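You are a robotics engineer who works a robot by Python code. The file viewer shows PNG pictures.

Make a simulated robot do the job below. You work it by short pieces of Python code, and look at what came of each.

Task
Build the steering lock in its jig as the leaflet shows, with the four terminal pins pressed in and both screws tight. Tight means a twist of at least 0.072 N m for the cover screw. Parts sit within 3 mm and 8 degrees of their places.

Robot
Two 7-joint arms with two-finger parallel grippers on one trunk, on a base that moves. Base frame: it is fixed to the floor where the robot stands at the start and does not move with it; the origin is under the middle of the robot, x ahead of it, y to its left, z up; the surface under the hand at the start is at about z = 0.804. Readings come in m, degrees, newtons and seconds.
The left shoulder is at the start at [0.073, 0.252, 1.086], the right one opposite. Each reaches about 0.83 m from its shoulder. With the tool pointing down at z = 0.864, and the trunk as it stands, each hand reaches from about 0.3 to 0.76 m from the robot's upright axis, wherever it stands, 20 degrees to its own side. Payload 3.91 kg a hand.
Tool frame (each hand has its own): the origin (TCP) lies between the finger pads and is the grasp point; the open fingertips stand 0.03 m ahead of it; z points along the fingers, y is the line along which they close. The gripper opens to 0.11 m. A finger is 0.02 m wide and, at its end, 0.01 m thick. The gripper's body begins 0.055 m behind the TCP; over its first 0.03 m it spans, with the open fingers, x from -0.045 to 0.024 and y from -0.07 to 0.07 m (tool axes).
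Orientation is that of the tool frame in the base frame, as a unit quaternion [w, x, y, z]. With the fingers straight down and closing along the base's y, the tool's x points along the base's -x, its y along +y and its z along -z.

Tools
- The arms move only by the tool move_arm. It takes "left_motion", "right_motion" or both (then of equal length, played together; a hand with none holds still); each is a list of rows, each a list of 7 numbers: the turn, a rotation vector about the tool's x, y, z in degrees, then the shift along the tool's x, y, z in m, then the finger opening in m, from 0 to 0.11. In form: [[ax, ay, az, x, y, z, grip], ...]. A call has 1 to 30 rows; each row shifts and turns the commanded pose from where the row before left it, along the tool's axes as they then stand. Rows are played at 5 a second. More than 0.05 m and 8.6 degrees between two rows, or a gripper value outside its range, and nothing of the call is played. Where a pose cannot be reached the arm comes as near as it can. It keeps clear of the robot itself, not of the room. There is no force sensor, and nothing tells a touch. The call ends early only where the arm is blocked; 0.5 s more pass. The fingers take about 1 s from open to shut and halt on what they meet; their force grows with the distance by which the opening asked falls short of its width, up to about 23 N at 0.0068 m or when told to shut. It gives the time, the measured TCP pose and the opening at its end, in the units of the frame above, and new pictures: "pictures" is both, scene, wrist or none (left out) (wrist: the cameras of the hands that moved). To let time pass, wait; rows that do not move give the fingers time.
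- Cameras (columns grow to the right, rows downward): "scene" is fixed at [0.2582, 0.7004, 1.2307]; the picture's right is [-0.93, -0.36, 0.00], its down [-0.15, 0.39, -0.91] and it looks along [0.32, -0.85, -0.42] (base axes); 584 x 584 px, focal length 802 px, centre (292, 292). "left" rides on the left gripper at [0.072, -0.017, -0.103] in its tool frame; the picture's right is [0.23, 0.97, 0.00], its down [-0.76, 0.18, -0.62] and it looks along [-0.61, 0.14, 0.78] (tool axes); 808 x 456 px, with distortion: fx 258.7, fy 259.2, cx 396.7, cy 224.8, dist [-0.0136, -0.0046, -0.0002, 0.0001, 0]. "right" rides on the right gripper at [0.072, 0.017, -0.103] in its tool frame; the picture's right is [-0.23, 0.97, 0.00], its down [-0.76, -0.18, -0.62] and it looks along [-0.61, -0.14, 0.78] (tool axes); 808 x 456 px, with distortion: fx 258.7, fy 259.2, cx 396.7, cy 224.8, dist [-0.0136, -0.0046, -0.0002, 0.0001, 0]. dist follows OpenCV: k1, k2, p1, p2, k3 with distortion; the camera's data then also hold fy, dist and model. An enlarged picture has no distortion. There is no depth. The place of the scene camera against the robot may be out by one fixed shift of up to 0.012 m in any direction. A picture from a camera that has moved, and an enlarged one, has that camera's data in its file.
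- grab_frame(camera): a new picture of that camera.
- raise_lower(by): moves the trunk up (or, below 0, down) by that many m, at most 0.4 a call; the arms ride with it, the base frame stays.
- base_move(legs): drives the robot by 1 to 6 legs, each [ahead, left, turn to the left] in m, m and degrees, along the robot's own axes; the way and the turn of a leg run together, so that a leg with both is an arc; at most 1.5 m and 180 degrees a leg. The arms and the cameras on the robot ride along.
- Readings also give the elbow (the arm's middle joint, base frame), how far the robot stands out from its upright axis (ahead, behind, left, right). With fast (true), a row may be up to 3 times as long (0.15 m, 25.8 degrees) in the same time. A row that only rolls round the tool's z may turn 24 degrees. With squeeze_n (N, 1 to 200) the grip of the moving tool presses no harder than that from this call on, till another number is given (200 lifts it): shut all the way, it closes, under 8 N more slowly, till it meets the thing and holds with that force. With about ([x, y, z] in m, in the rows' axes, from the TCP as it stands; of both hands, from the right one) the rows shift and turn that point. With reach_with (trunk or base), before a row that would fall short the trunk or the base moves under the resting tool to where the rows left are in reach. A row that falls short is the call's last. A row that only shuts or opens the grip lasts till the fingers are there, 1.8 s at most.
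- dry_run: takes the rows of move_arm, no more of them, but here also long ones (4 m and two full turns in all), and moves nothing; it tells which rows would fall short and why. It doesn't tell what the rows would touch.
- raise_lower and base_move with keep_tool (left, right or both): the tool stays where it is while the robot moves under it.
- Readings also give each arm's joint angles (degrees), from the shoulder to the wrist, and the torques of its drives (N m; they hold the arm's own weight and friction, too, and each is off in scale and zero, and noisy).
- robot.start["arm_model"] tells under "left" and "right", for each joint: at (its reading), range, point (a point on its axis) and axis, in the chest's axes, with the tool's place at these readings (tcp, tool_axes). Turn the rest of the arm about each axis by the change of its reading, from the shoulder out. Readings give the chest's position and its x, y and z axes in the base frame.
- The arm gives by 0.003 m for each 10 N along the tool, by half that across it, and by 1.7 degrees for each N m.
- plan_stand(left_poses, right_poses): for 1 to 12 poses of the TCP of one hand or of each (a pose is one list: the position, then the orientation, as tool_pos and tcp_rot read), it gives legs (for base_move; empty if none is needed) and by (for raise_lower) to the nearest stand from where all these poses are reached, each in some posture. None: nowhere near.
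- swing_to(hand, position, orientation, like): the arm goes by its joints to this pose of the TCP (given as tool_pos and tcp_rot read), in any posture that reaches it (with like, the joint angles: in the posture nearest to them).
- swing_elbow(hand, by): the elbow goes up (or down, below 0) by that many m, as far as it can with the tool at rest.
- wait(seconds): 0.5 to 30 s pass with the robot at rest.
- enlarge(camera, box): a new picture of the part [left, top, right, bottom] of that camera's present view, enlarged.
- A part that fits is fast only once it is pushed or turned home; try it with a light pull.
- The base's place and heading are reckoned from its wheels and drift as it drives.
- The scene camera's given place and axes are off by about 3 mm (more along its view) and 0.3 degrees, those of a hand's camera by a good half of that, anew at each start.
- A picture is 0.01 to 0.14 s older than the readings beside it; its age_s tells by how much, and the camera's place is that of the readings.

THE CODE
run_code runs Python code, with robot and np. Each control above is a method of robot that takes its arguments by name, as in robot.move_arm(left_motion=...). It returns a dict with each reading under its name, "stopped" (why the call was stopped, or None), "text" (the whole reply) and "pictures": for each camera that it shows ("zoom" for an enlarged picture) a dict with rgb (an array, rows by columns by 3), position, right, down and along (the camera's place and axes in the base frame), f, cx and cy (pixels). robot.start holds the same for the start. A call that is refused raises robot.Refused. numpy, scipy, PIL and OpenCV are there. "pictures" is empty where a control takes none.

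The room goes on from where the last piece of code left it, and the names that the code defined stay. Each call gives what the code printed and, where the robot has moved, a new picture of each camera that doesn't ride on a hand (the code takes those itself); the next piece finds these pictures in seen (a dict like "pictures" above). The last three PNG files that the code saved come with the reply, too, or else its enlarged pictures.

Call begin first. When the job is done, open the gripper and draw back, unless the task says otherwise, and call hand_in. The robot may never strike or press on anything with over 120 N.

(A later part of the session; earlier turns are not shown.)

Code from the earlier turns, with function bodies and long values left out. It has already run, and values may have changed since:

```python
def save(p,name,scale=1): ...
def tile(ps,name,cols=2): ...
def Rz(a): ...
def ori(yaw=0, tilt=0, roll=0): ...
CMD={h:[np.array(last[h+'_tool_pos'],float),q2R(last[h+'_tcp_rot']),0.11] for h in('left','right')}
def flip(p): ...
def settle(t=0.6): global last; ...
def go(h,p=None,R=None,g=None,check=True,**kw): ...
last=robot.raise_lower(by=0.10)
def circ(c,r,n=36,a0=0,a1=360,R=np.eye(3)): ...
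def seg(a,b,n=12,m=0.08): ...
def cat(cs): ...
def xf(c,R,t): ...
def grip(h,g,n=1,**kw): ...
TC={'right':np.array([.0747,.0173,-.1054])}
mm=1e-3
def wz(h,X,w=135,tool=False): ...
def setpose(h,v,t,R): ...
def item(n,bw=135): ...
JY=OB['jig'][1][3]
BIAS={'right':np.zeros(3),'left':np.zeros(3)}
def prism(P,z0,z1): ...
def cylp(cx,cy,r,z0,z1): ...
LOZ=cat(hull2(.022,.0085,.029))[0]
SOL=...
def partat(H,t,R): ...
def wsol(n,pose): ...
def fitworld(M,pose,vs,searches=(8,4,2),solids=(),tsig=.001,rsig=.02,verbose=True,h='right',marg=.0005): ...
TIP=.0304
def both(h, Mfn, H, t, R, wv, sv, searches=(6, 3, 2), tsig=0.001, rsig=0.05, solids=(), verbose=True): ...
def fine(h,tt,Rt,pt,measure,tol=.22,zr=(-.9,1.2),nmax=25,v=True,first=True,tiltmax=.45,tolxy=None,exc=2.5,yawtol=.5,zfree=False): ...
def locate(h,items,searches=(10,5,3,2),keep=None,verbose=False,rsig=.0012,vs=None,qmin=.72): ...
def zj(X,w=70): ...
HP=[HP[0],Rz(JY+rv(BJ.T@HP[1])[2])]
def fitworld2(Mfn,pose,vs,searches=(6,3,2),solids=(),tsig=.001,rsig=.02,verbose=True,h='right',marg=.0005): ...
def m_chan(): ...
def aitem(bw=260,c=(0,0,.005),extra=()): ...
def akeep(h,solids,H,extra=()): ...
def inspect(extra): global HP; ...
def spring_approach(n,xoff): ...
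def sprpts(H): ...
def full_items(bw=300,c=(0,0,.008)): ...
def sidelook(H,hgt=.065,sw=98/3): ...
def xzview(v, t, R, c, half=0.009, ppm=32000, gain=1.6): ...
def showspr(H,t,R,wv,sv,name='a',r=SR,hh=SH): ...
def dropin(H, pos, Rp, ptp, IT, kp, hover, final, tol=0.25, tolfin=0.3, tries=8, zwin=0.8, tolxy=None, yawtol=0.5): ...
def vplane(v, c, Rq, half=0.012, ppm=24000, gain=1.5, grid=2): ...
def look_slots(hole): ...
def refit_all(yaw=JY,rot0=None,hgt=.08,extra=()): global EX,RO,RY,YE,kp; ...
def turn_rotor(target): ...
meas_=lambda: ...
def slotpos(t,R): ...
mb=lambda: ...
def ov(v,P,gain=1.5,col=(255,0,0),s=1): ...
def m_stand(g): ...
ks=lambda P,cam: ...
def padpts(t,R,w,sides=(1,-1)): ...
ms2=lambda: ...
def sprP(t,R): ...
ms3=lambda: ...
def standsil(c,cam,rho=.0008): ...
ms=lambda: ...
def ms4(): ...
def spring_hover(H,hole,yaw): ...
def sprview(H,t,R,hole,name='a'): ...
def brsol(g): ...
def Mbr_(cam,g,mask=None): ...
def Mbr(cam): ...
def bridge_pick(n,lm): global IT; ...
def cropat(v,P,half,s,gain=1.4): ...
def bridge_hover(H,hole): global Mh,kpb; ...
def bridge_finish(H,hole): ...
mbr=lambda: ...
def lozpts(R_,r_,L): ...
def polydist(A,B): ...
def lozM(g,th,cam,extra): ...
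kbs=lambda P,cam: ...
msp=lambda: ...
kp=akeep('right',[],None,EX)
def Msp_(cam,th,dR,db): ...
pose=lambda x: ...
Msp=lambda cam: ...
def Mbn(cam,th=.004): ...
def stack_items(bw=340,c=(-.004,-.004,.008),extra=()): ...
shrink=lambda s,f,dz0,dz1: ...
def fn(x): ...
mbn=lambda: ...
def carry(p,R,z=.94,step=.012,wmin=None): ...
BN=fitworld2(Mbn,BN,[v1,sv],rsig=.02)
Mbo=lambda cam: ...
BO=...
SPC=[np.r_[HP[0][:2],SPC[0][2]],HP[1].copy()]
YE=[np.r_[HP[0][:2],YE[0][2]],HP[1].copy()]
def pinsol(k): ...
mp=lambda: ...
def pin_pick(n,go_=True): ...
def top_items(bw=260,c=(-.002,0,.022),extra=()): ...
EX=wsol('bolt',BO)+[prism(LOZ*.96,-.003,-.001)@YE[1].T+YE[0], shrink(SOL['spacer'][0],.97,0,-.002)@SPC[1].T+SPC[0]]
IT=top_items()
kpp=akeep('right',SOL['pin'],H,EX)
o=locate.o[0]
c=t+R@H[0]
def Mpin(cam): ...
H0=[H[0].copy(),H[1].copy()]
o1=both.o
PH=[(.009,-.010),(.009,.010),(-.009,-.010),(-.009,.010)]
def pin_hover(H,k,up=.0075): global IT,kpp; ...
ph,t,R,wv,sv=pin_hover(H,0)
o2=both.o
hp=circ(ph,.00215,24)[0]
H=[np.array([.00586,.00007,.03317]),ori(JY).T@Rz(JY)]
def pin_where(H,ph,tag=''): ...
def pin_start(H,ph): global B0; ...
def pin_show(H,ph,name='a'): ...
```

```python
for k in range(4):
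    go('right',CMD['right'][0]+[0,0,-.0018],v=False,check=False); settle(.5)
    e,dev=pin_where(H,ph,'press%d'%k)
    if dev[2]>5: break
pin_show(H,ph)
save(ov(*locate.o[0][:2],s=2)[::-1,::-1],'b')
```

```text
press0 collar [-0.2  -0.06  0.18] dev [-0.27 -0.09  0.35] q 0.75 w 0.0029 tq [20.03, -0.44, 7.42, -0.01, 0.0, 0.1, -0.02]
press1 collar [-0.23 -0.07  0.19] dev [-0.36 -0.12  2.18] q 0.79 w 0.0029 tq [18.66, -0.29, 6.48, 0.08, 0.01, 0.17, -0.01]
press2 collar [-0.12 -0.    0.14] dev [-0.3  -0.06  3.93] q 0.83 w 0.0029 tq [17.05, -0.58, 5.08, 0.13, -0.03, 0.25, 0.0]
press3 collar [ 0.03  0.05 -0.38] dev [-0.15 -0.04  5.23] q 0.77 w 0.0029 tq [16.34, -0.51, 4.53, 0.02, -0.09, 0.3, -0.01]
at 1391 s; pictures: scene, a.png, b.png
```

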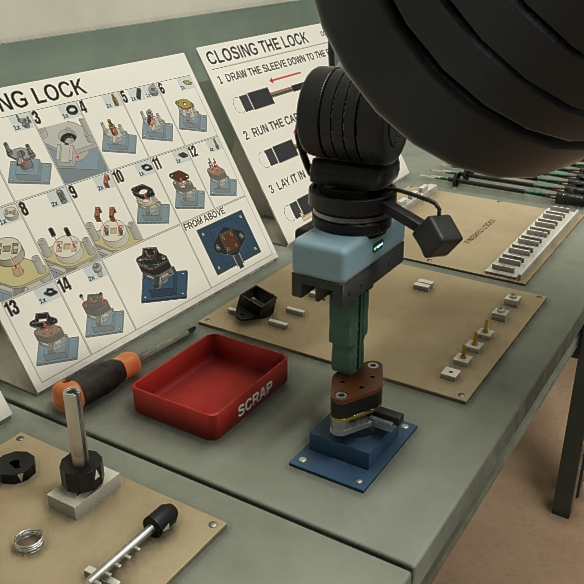

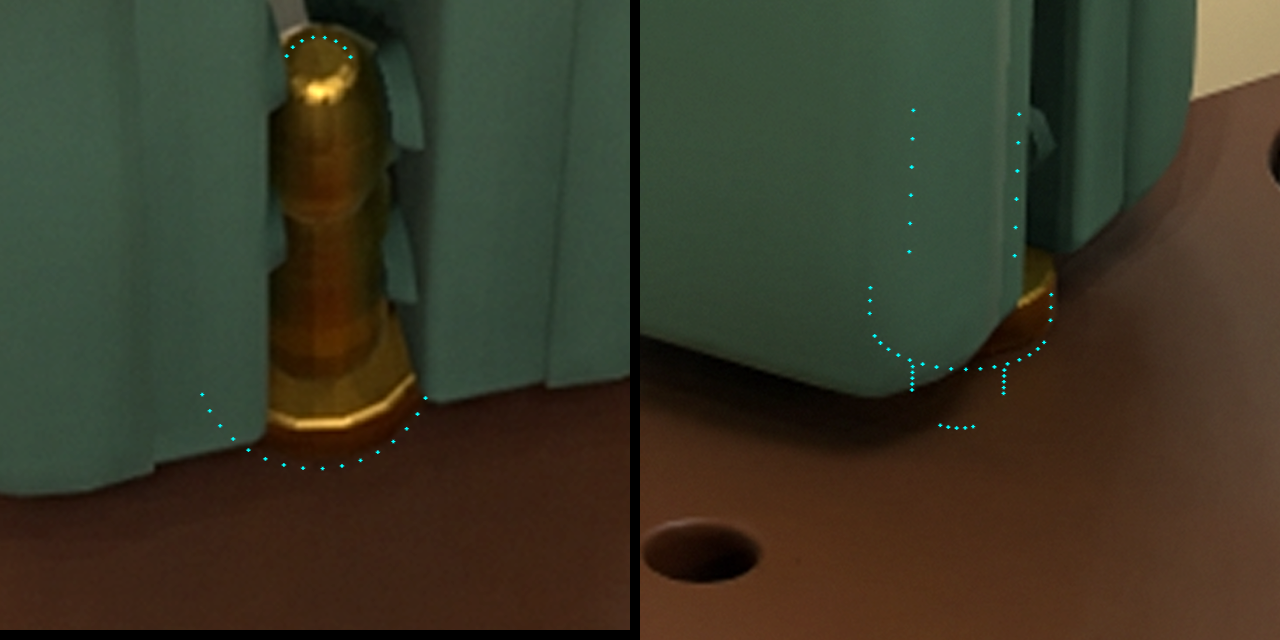

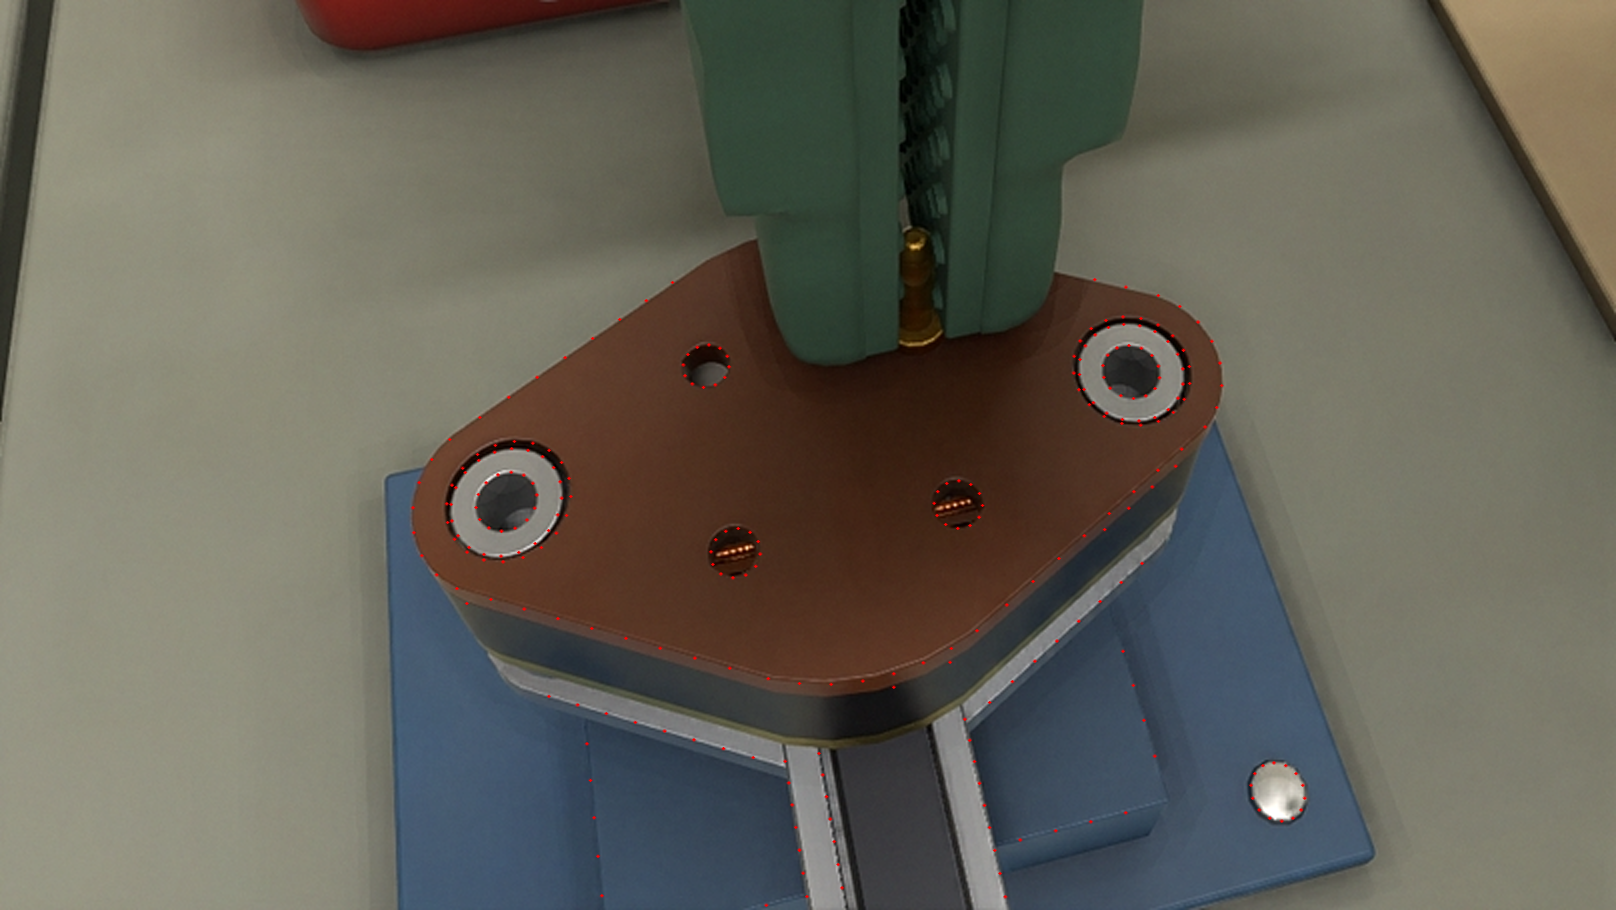

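```python
svA=zj(BN[0],70)
go('right',CMD['right'][0]+[0,0,dev[2]*mm],step=.002,v=False,check=False); settle(.5)
go('right',CMD['right'][0]+[0,0,.0017],step=.001,v=False,check=False); settle(.5)
t,R=locate('right',[item('jig',340)],keep=kpp); print(BN[1].T@(t+R@H[0]-ph)*1000,(t-CMD['right'][0]-B0)*1000,locate.q)
svB=zj(BN[0],70); wv=wz('right',ph,135)
tile([np.clip(svA['rgb']*1.5,0,255).astype(np.uint8),np.clip(svB['rgb']*1.5,0,255).astype(np.uint8),np.clip(flip(wv)[:,100:700]*1.6,0,255).astype(np.uint8)],'a',3)
```

```text
[-0.475  -0.0142  1.5454] [-0.7763  0.0095  0.2416] 0.9555555555555556
at 1394 s; pictures: scene, a.png
```

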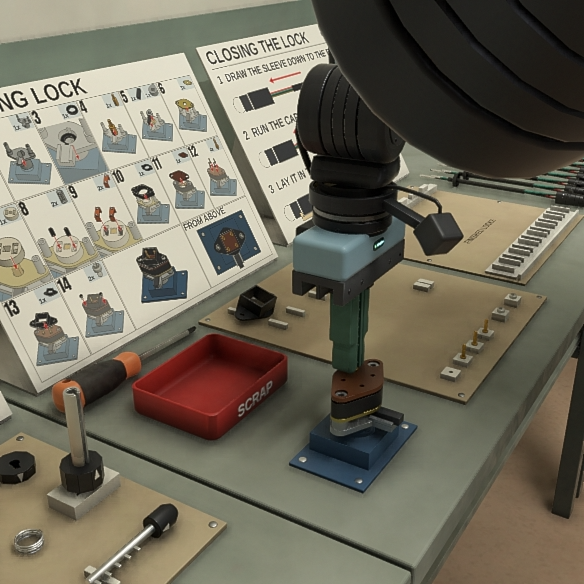

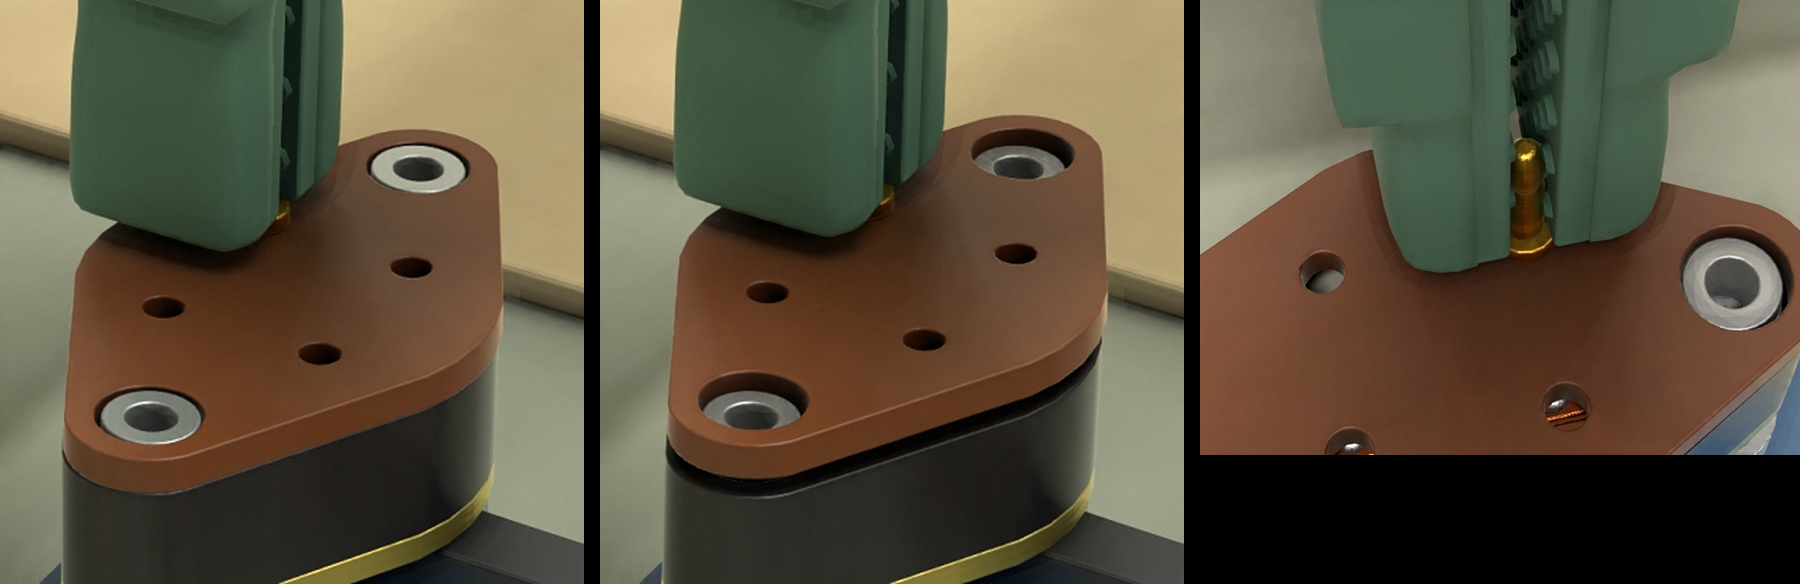

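```python
def pin_finish(H,ph):
    go('right',CMD['right'][0]+[0,0,-.003],step=.0015,v=False,check=False); settle(.5)
    pin_where(H,ph,'back')
    grip('right',.0085,squeeze_n=12); settle(1.)
    go('right',CMD['right'][0]+[0,0,.03],step=.006,v=False)
PINS=[]
def refit_top():
    global BN,SPC,YE,EX,kp
    grip('right',.08,squeeze_n=20); go('right',HP[0]+[0,0,.095],ori(JY),v=False); settle(.5)
    ps=[s@BN[1].T+BN[0]+BN[1]@[*PH[k],0] for k in PINS for s in SOL['pin']]
    v1,sv=inspect(wsol('bolt',BO)+wsol('yel',YE)+wsol('spacer',SPC)+[shrink(SOL['brown'][0],1,0,.0015)@BN[1].T+BN[0]]+ps)
    BN=fitworld2(Mbn,BN,[v1,sv],rsig=.02,solids=ps); o=fitworld.o
    SPC=[np.r_[HP[0][:2],SPC[0][2]],HP[1].copy()]; YE=[np.r_[HP[0][:2],YE[0][2]],HP[1].copy()]
    ps=[s@BN[1].T+BN[0]+BN[1]@[*PH[k],0] for k in PINS for s in SOL['pin']]
    EX=wsol('bolt',BO)+[prism(LOZ*.96,-.003,-.001)@YE[1].T+YE[0], shrink(SOL['spacer'][0],.97,0,-.002)@SPC[1].T+SPC[0]]+ps
    kp=akeep('right',[],None,EX)
    return o
pin_finish(H,ph); PINS.append(0)
o=refit_top(); tile([flip(o[0][0]),o[1][0]],'a')
```

```text
back collar [-0.14 -0.02 -0.34] dev [-0.27 -0.08  1.32] q 0.77 w 0.0029 tq [19.78, -0.29, 7.06, 0.18, 0.05, 0.06, 0.0]
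grip 0.0077
grip 0.0797
fit n 168 med 0.18 inl 0.98
pose rel jig [ 0.52 -0.05 17.  ] rot [ 0.17 -0.19 -0.52] sd [0.02 0.02 0.02 0.02 0.04 0.02]
q 0.73 pose rel housing [-0.31 -0.24 29.87] rot [0.17 0.22 0.04] sd [0.01 0.02 0.02 0.03 0.07 0.03]
at 1400 s; pictures: scene, a.png
```

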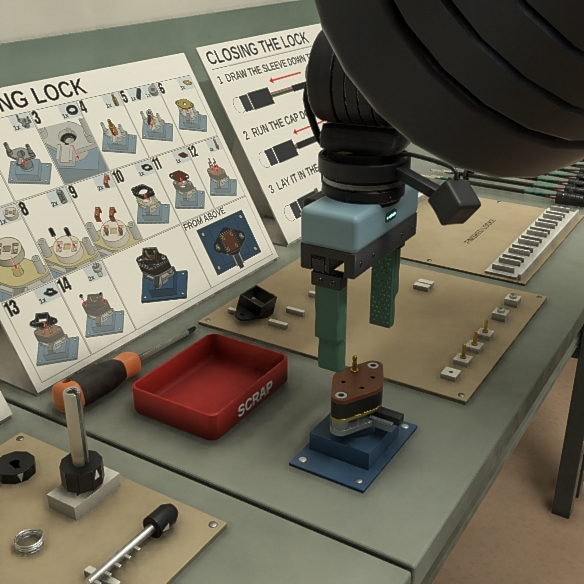

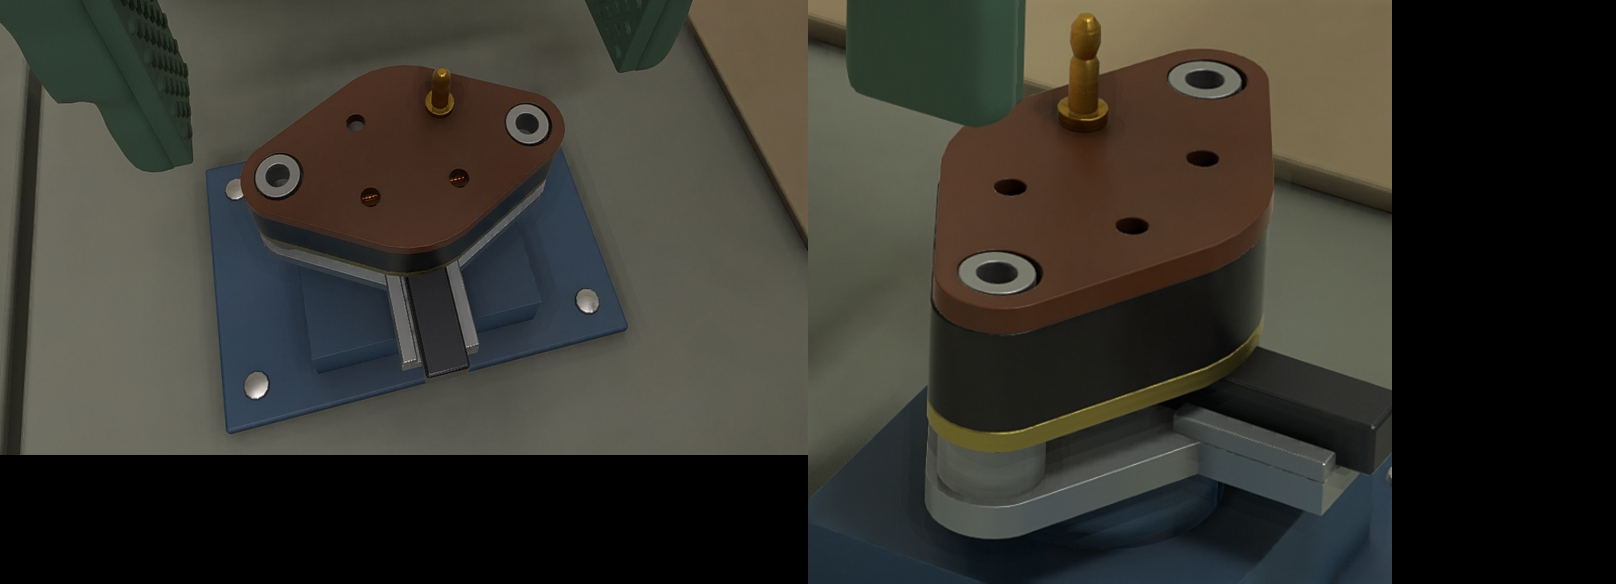

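```python
def pin_fetch(n,k):
    H=pin_pick(n); H=[np.array([H[0][0],.00007,H[0][2]]),H[1]]
    carry(BN[0]+[0,0,.035+TIP],ori(JY),z=.93,step=.02)
    ph,t,R,wv,sv=pin_hover(H,k)
    H2=both('right',Mpin,H,t,R,wv,sv,searches=(8,5,3,2),rsig=.01); o2=both.o
    tile([cropat(o2[0][0],o2[0][1],90,6)[::-1,::-1],cropat(o2[1][0],np.vstack([o2[1][1],circ(ph,.00215,24)[0]]),135,4)],'b')
    assert np.linalg.norm(H2[0]-H[0])<.001 and np.hypot(*H2[1][:2,2])<.04
    return [np.array([H2[0][0]+.0038*-H2[1][0,2]*.5,.00007,H2[0][2]]),ori(JY).T@Rz(JY)],ph
H,ph=pin_fetch('pin2',1)
e,dev=pin_start(H,ph); pin_show(H,ph)
```

```text
grip 0.0224
0.9880952380952381 [ 2.1969 -0.2199 -1.2613]
fine True iters 0 e [ 0.43  0.75 -0.11] rot [0.52 0.21 0.08]
0.975
fine True iters 6 e [ 0.   -0.15  0.55] rot [-0.12 -0.25  0.07]
0.935064935064935
grip 0.0105
grip 0.0027
0.003
[ 6.1067  0.1211 33.6514]
0.003
fine True iters 0 e [ 0.68 -0.2   1.25] rot [0.15 0.19 0.13]
0.8561643835616438
fit n 37 med 0.19 inl 0.95
in hand [ 6.23  0.01 33.52] shift [ 0.13 -0.06 -0.13] turn [ 0.09  1.71 -0.  ] axis [-0.035  0.002 -0.999] sd [0.03 0.06 0.06 0.22 0.18 0.34]
  locate q 0.57 n 300 shift [ 0.1 -0.5 -0.3] sd [0.03 0.02 0.09]
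fine True iters 7 e [-0.13 -0.01  0.52] rot [0.1  0.22 0.09]
hover collar [-0.12 -0.06  5.63] dev [-0.01  0.    0.01] q 0.59 w 0.003 tq [20.69, -0.4, 7.58, -0.18, -0.04, 0.03, -0.02]
in collar [-0.58  0.63  1.73] dev [-0.32  0.72  0.14] q 0.68 w 0.003 tq [20.96, -0.58, 7.75, -0.03, 0.03, 0.05, -0.02]
at 1439 s; pictures: scene, b.png, a.png
```

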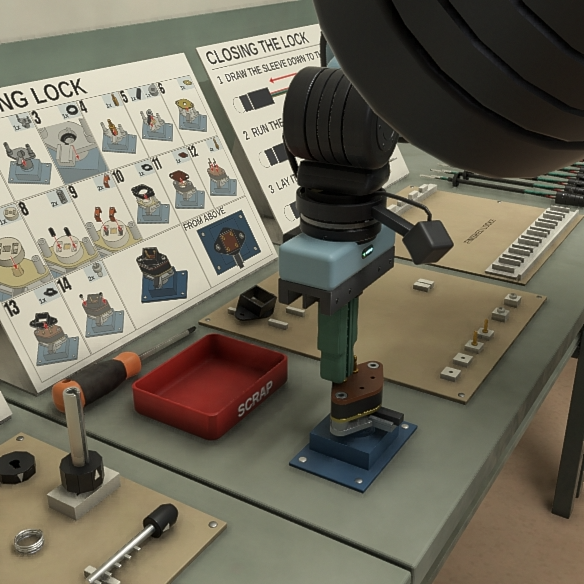

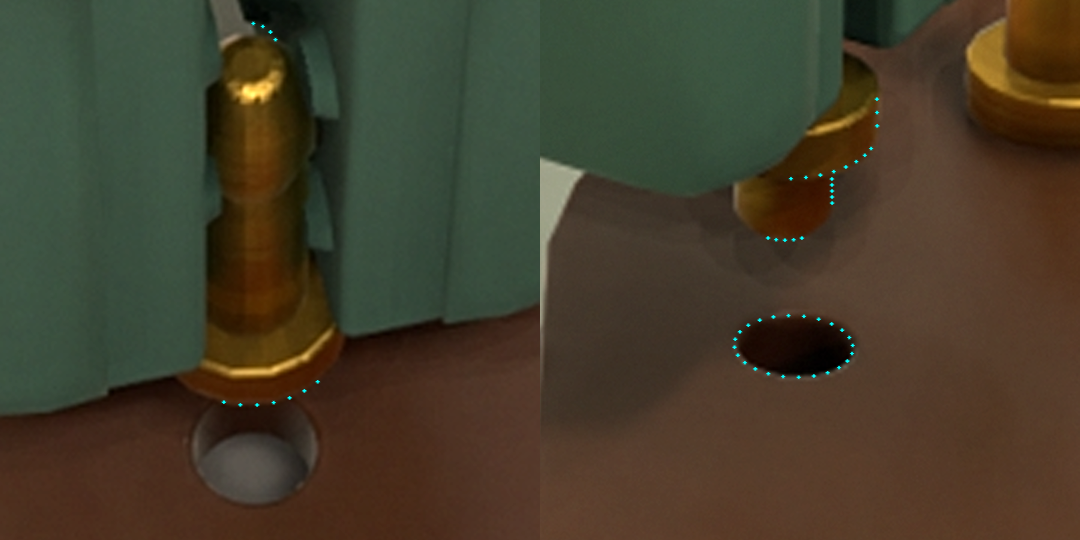

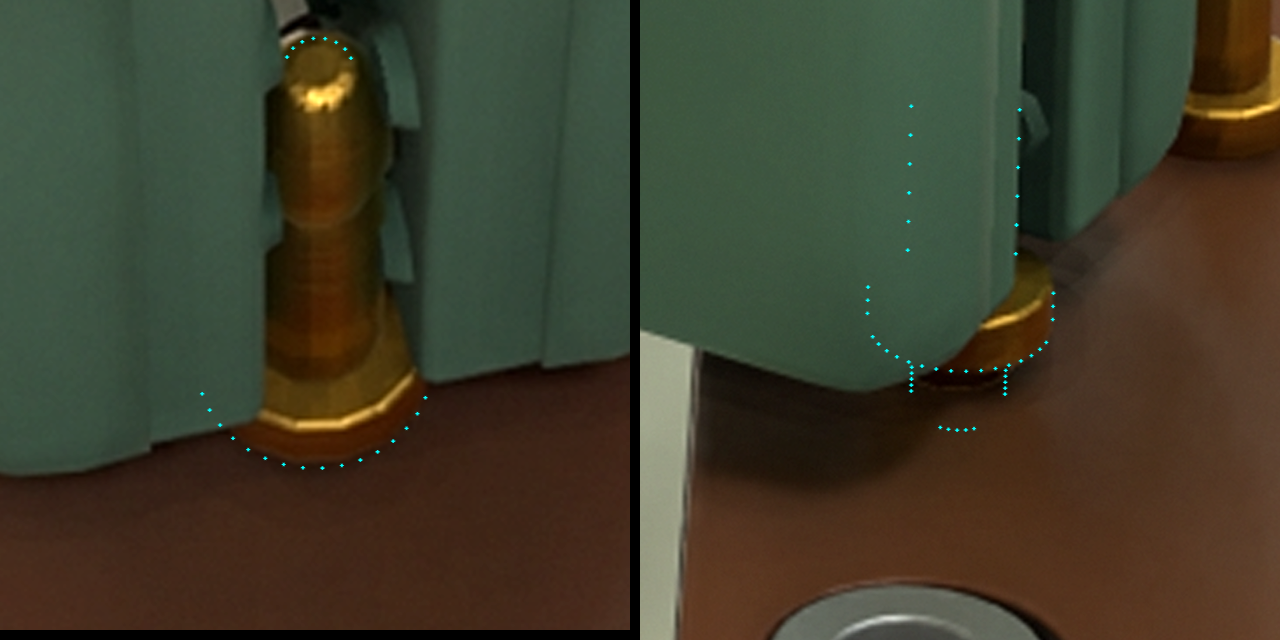

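```python
def pin_press(H,ph):
    e,dev=pin_where(H,ph,'start')
    lat=-(BN[1]@np.r_[e[:2],0])*.8*(np.hypot(*e[:2])>.6)
    for k in range(6):
        go('right',CMD['right'][0]+[0,0,-.0018]+lat*mm*(k==0),v=False,check=False); settle(.5)
        e,dev=pin_where(H,ph,'press%d'%k)
        if dev[2]>4.6 or np.hypot(*dev[:2])>3: break
    svA=zj(BN[0],70)
    go('right',CMD['right'][0]+[0,0,dev[2]*mm],step=.002,v=False,check=False); settle(.5)
    go('right',CMD['right'][0]+[0,0,.0015],step=.001,v=False,check=False); settle(.5)
    t,R=locate('right',[item('jig',340)],keep=kpp); print(BN[1].T@(t+R@H[0]-ph)*1000,(t-CMD['right'][0]-B0)*1000,locate.q)
    svB=zj(BN[0],70); wv=wz('right',ph,135)
    tile([np.clip(svA['rgb']*1.5,0,255).astype(np.uint8),np.clip(svB['rgb']*1.5,0,255).astype(np.uint8),np.clip(flip(wv)[:,100:700]*1.6,0,255).astype(np.uint8)],'a',3)
pin_press(H,ph)
```

```text
start collar [-0.56  0.62  1.69] dev [-0.3   0.71  0.1 ] q 0.68 w 0.003 tq [20.96, -0.58, 7.75, -0.03, 0.03, 0.05, -0.02]
press0 collar [-0.13  0.05  0.22] dev [-0.37  0.67  0.43] q 0.84 w 0.003 tq [19.99, -0.13, 6.93, -0.05, -0.01, -0.06, 0.0]
press1 collar [-0.1   0.05  0.14] dev [-0.33  0.66  2.15] q 0.81 w 0.003 tq [18.67, -0.45, 6.05, 0.04, 0.0, 0.05, -0.02]
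press2 collar [-0.06  0.06  0.07] dev [-0.32  0.64  3.88] q 0.74 w 0.003 tq [16.68, -0.5, 4.78, 0.08, -0.02, 0.13, -0.01]
press3 collar [ 0.12  0.11 -0.88] dev [-0.12  0.63  4.73] q 0.65 w 0.0029 tq [15.71, -0.46, 4.1, 0.1, -0.03, 0.19, -0.01]
[ 0.6522 -0.7606  0.2695] [ 0.3352 -0.3814 -0.3724] 0.9661016949152542
at 1447 s; pictures: scene, a.png
```

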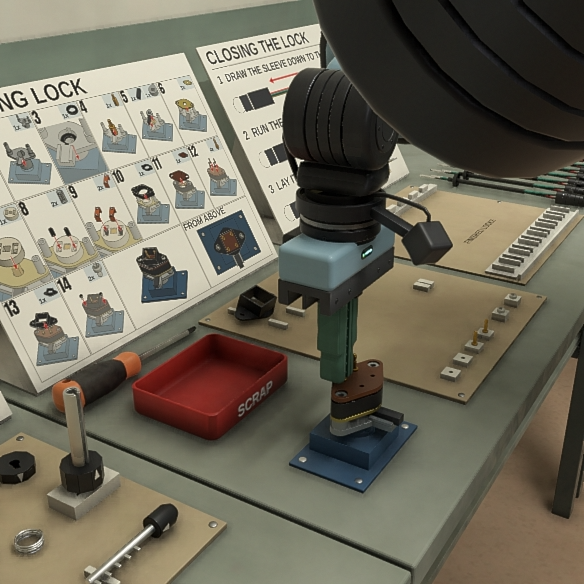

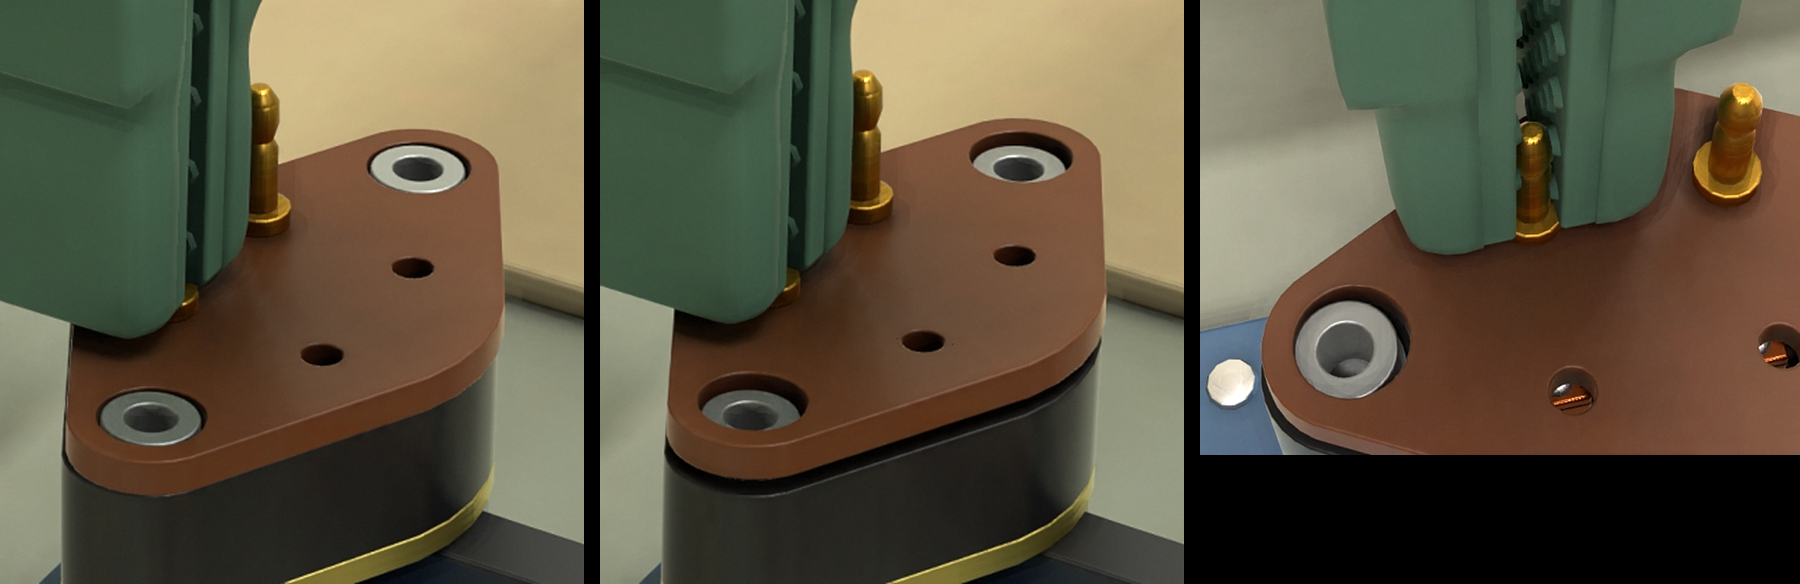

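```python
def pin_finish(H,ph):
    go('right',CMD['right'][0]+[0,0,-.003],step=.0015,v=False,check=False); settle(.5)
    pin_where(H,ph,'back')
    grip('right',.0072,squeeze_n=12); settle(1.); print(last['right_grip_width'])
    go('right',CMD['right'][0]+[0,0,.03],step=.006,v=False)
pin_finish(H,ph); PINS.append(1); o=refit_top(); tile([flip(o[0][0]),o[1][0]],'c')
XO=.003; PS=[s for k in('pin3','pin4') for s in pinsol(k)]
def Mpin2(cam):
    M=Mpin(cam); k=M[0][:,2]<.015; return M[0][k],M[1][k]
def pin_fetch2(n,k):
    global IT,kpp
    H=pin_pick(n); H=[np.array([H[0][0],.00007,H[0][2]]),H[1]]
    carry(BN[0]+[0,0,.03+TIP],ori(-60),z=.93,step=.02)
    IT=top_items(); kpp=akeep('right',SOL['pin'],H,EX)
    t,R=locate('right',IT,keep=kpp,verbose=True)
    wv=setpose('right',wz('right',H[0],135,tool=True),t,R); c=t+R@H[0]; sv=zj(c,50)
    H2=both('right',Mpin2,H,t,R,wv,sv,searches=(8,5,3,2),rsig=.003); o2=both.o
    a,b=partat(H2,t,R)
    tile([cropat(wv,xf(Mpin(b.T@(wv['position']-a)),b,a)[0],90,6)[::-1,::-1],cropat(o2[1][0],o2[1][1],135,4)],'b')
    assert np.linalg.norm(H2[0]-H[0])<.001
    return [np.array([H2[0][0],.00007,H2[0][2]]),ori(JY).T@Rz(JY)]
H=pin_fetch2('pin3',2)
```

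```text
locate q 0.49 n 300 shift [-0.5 -0.4 -0.7] sd [0.05 0.04 0.13]
back collar [ 0.4  -0.41 -0.82] dev [0.1  0.12 1.55] q 0.49 w 0.0029 tq [18.68, -0.25, 6.18, -0.06, -0.13, 0.16, 0.0]
grip 0.0078
0.0078
grip 0.0794
fit n 168 med 0.19 inl 0.96
pose rel jig [ 0.57 -0.09 16.92] rot [ 0.15 -0.12 -0.7 ] sd [0.02 0.02 0.02 0.02 0.04 0.02]
q 0.80 pose rel housing [-0.04 -0.8  29.74] rot [ 0.08  0.27 -0.09] sd [0.01 0.02 0.02 0.02 0.06 0.03]
grip 0.0241
0.9534883720930233 [ 0.8066  0.8448 -0.475 ]
fine True iters 0 e [ 0.42  0.61 -0.3 ] rot [0.47 0.19 0.11]
0.9634146341463414
fine True iters 2 e [-0.49  0.17 -0.04] rot [-0.14 -0.22  0.06]
0.8823529411764706
grip 0.0105
grip 0.0028
0.003
[ 2.5113  0.1465 33.0623]
0.003
  locate q 0.91 n 207 shift [ 0.6  0.1 -0.6] sd [0.02 0.03 0.09]
fit n 30 med 0.13 inl 1.0
in hand [ 2.45 -0.11 32.95] shift [-0.06 -0.18 -0.11] turn [-0. -0.  0.] axis [-0.004  0.    -1.   ] sd [0.04 0.02 0.03 0.1  0.1  0.1 ]
at 1475 s; pictures: scene, c.png, b.png
```

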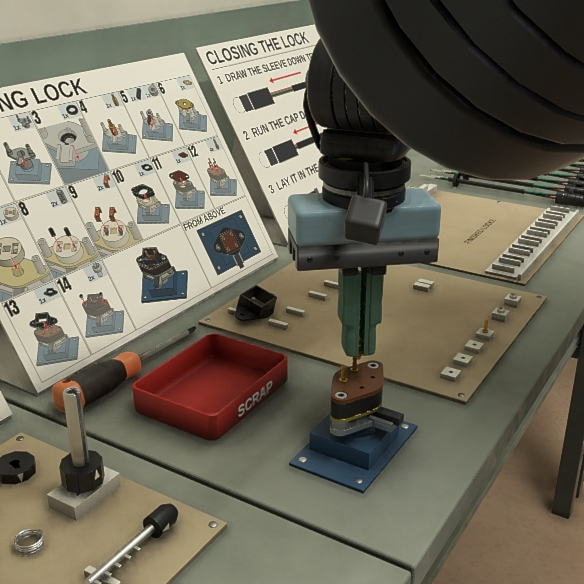

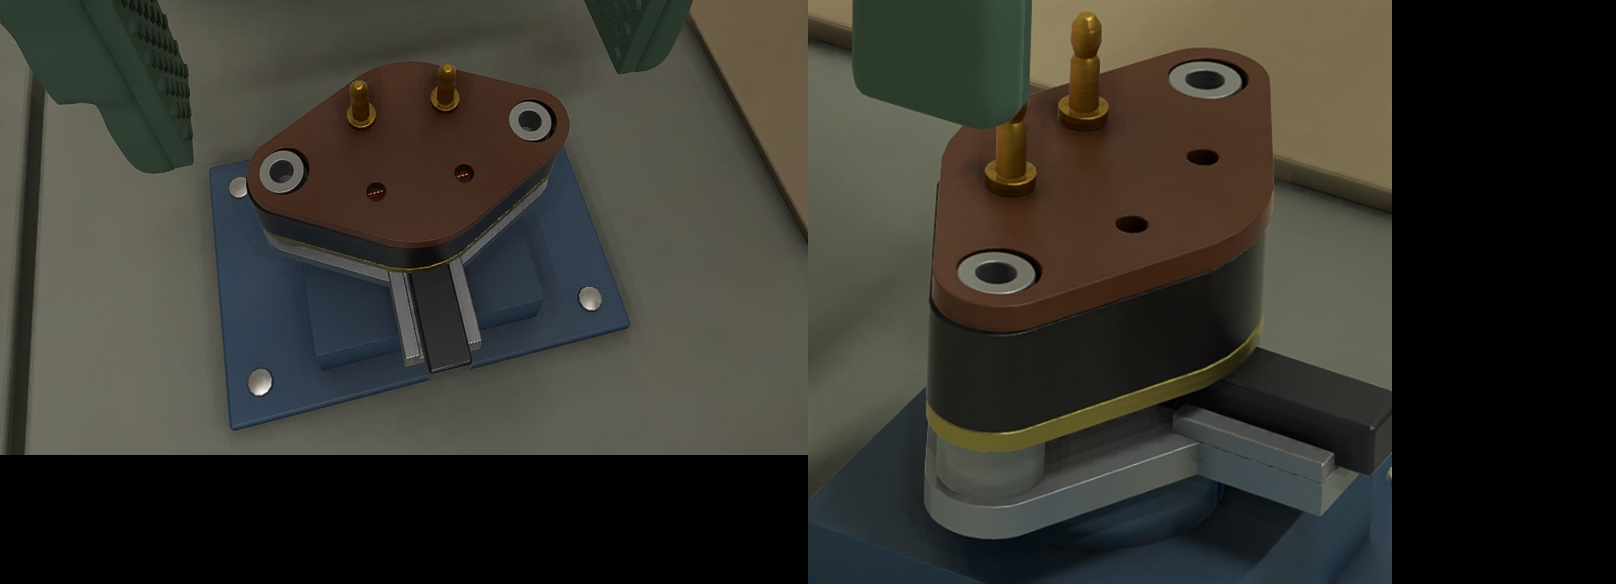

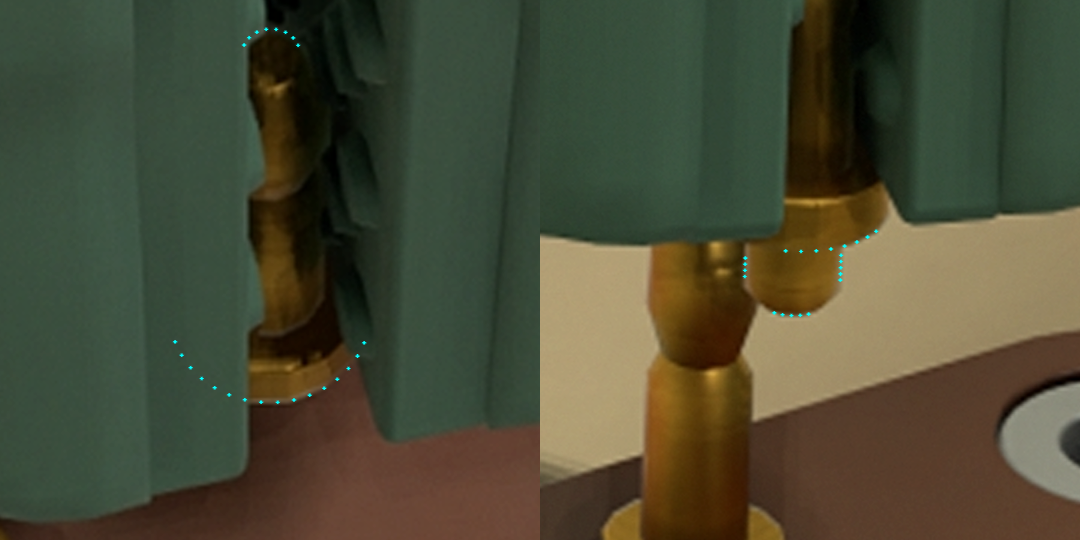

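```python
ph,t,R,wv,sv=pin_hover(H,2)
e,dev=pin_start(H,ph); pin_show(H,ph,'b')
if dev[2]<1.3 and e[2]<2.6: pin_press(H,ph)
```

```text
fine True iters 0 e [-0.31  0.1  -0.08] rot [ 0.41  0.14 -0.21]
0.8443396226415094
fine True iters 3 e [ 0.11  0.08 -0.19] rot [ 0.41  0.12 -0.2 ]
hover collar [0.04 0.12 4.91] dev [ 0. -0.  0.] q 0.85 w 0.003 tq [20.2, -0.54, 8.05, 0.19, -0.01, 0.03, -0.02]
in collar [-0.28 -0.53  1.31] dev [-0.49 -0.57 -0.28] q 0.85 w 0.003 tq [20.08, -0.72, 7.96, 0.23, 0.01, -0.06, 0.0]
start collar [-0.29 -0.49  1.32] dev [-0.48 -0.52 -0.28] q 0.84 w 0.003 tq [20.08, -0.72, 7.96, 0.23, 0.01, -0.06, 0.0]
press0 collar [-0.29  0.28  0.38] dev [-0.3   0.22  0.58] q 0.72 w 0.003 tq [18.83, -0.24, 7.08, 0.27, 0.05, 0.02, -0.02]
press1 collar [-0.28  0.34  0.33] dev [-0.27  0.27  2.34] q 0.72 w 0.003 tq [17.49, -0.49, 5.85, 0.13, -0.01, 0.23, -0.01]
press2 collar [-0.36  0.34 -0.1 ] dev [-0.34  0.22  3.7 ] q 0.74 w 0.0027 tq [16.24, 0.16, 4.49, -0.14, -0.14, 0.03, -0.01]
press3 collar [-0.32  0.4  -0.18] dev [-0.24  0.29  5.41] q 0.71 w 0.0027 tq [14.72, 0.28, 3.04, -0.55, -0.47, 0.34, -0.01]
[ 0.7129 -0.7391 -0.0306] [ 0.5985 -1.0037 -1.3586] 0.94
at 1496 s; pictures: scene, b.png, a.png
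```

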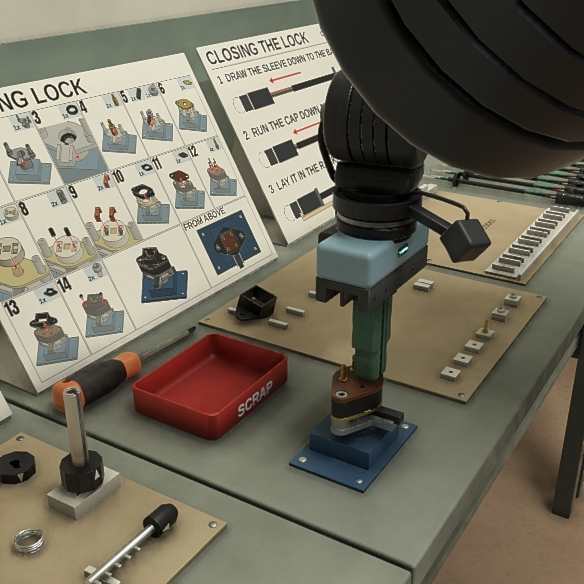

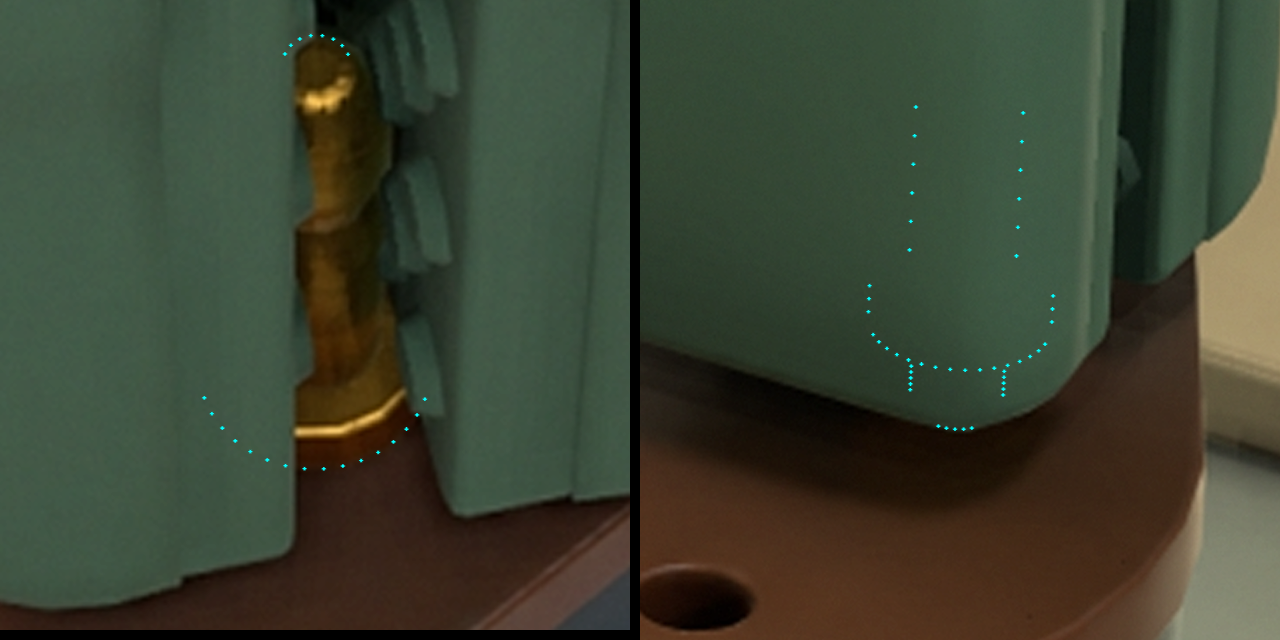

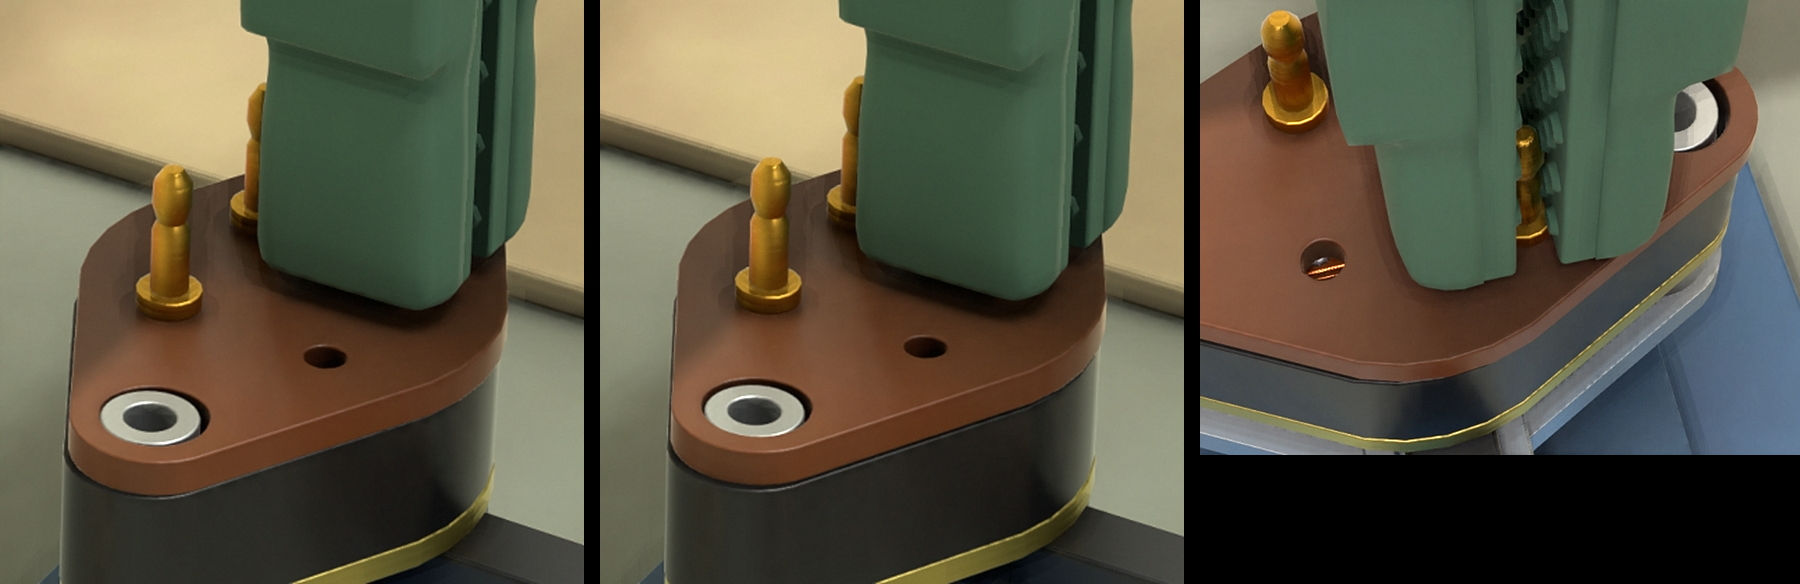

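```python
svA=zj(BN[0],70)
go('right',CMD['right'][0]+[0,0,.001],step=.001,v=False,check=False); settle(.5)
t,R=locate('right',[item('jig',340)],keep=kpp); print(BN[1].T@(t+R@H[0]-ph)*1000,(t-CMD['right'][0]-B0)*1000,locate.q,last['right_joint torques'])
svB=zj(BN[0],70); wv=wz('right',ph,135)
tile([np.clip(svA['rgb']*1.5,0,255).astype(np.uint8),np.clip(svB['rgb']*1.5,0,255).astype(np.uint8),np.clip(flip(wv)[:,100:700]*1.6,0,255).astype(np.uint8)],'a',3)
```

```text
[ 0.9542 -0.1073  2.0101] [ 0.9123 -0.4034 -0.312 ] 0.9591836734693877 [20.95, 0.8, 8.08, -0.53, -0.35, -0.09, -0.01]
at 1497 s; pictures: scene, a.png
```

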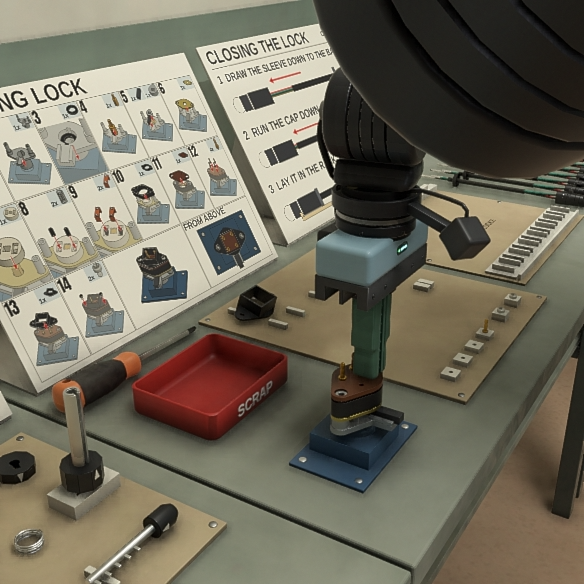

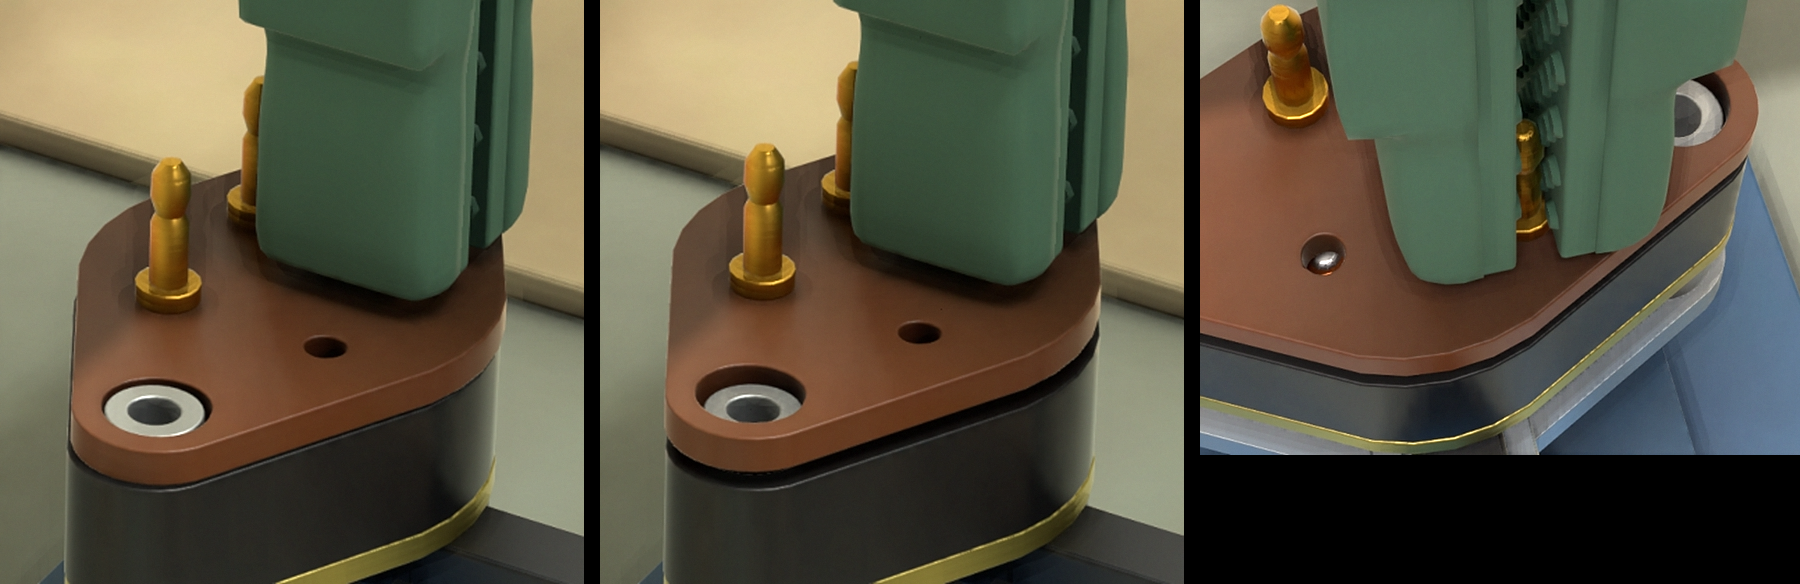

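```python
go('right',CMD['right'][0]+[0,0,-.0008],v=False,check=False)
pin_finish(H,ph); PINS.append(2); o=refit_top(); tile([flip(o[0][0]),o[1][0]],'c')
PS=pinsol('pin4')
H=pin_fetch2('pin4',3)
```

```text
locate q 0.53 n 208 shift [-0.5  0.9  2. ] sd [0.18 0.04 0.36]
back collar [-0.78  0.25  1.11] dev [-1.4   0.28  2.65] q 0.53 w 0.0027 tq [18.47, -0.28, 6.46, 0.12, -0.1, 0.1, 0.02]
grip 0.007
0.007
grip 0.0795
fit n 149 med 0.17 inl 0.99
pose rel jig [ 0.14  0.15 16.94] rot [ 0.16 -0.15  0.83] sd [0.02 0.02 0.02 0.03 0.04 0.02]
q 0.78 pose rel housing [ 0.   -0.39 29.81] rot [0.11 0.03 0.06] sd [0.01 0.02 0.02 0.03 0.06 0.03]
grip 0.0242
0.9230769230769231 [ 0.0602  2.9942 -1.9599]
fine True iters 1 e [-0.59  0.44  0.06] rot [ 0.27  0.27 -0.25]
0.9666666666666667
fine True iters 1 e [-0.06 -0.16  0.25] rot [ 0.36  0.04 -0.27]
0.9195402298850575
grip 0.0103
grip 0.0027
0.0028
[ 3.0306  0.1543 33.3539]
0.0028
  locate q 0.86 n 206 shift [-0.3  0.5 -1.1] sd [0.02 0.03 0.1 ]
fit n 32 med 0.25 inl 0.94
in hand [ 1.6  -0.46 34.51] shift [-1.43 -0.53  1.16] turn [0.02 0.02 0.  ] axis [ 0.004  0.005 -1.   ] sd [0.05 0.03 0.03 0.13 0.12 0.13]
Traceback (most recent call last):
  File "code178", line 4, in <module>
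    H=pin_fetch2('pin4',3)
  File "code175", line 20, in pin_fetch2
    assert np.linalg.norm(H2[0]-H[0])<.001
           ^^^^^^^^^^^^^^^^^^^^^^^^^^^^^^^
AssertionError
at 1526 s; pictures: scene, c.png, b.png
```

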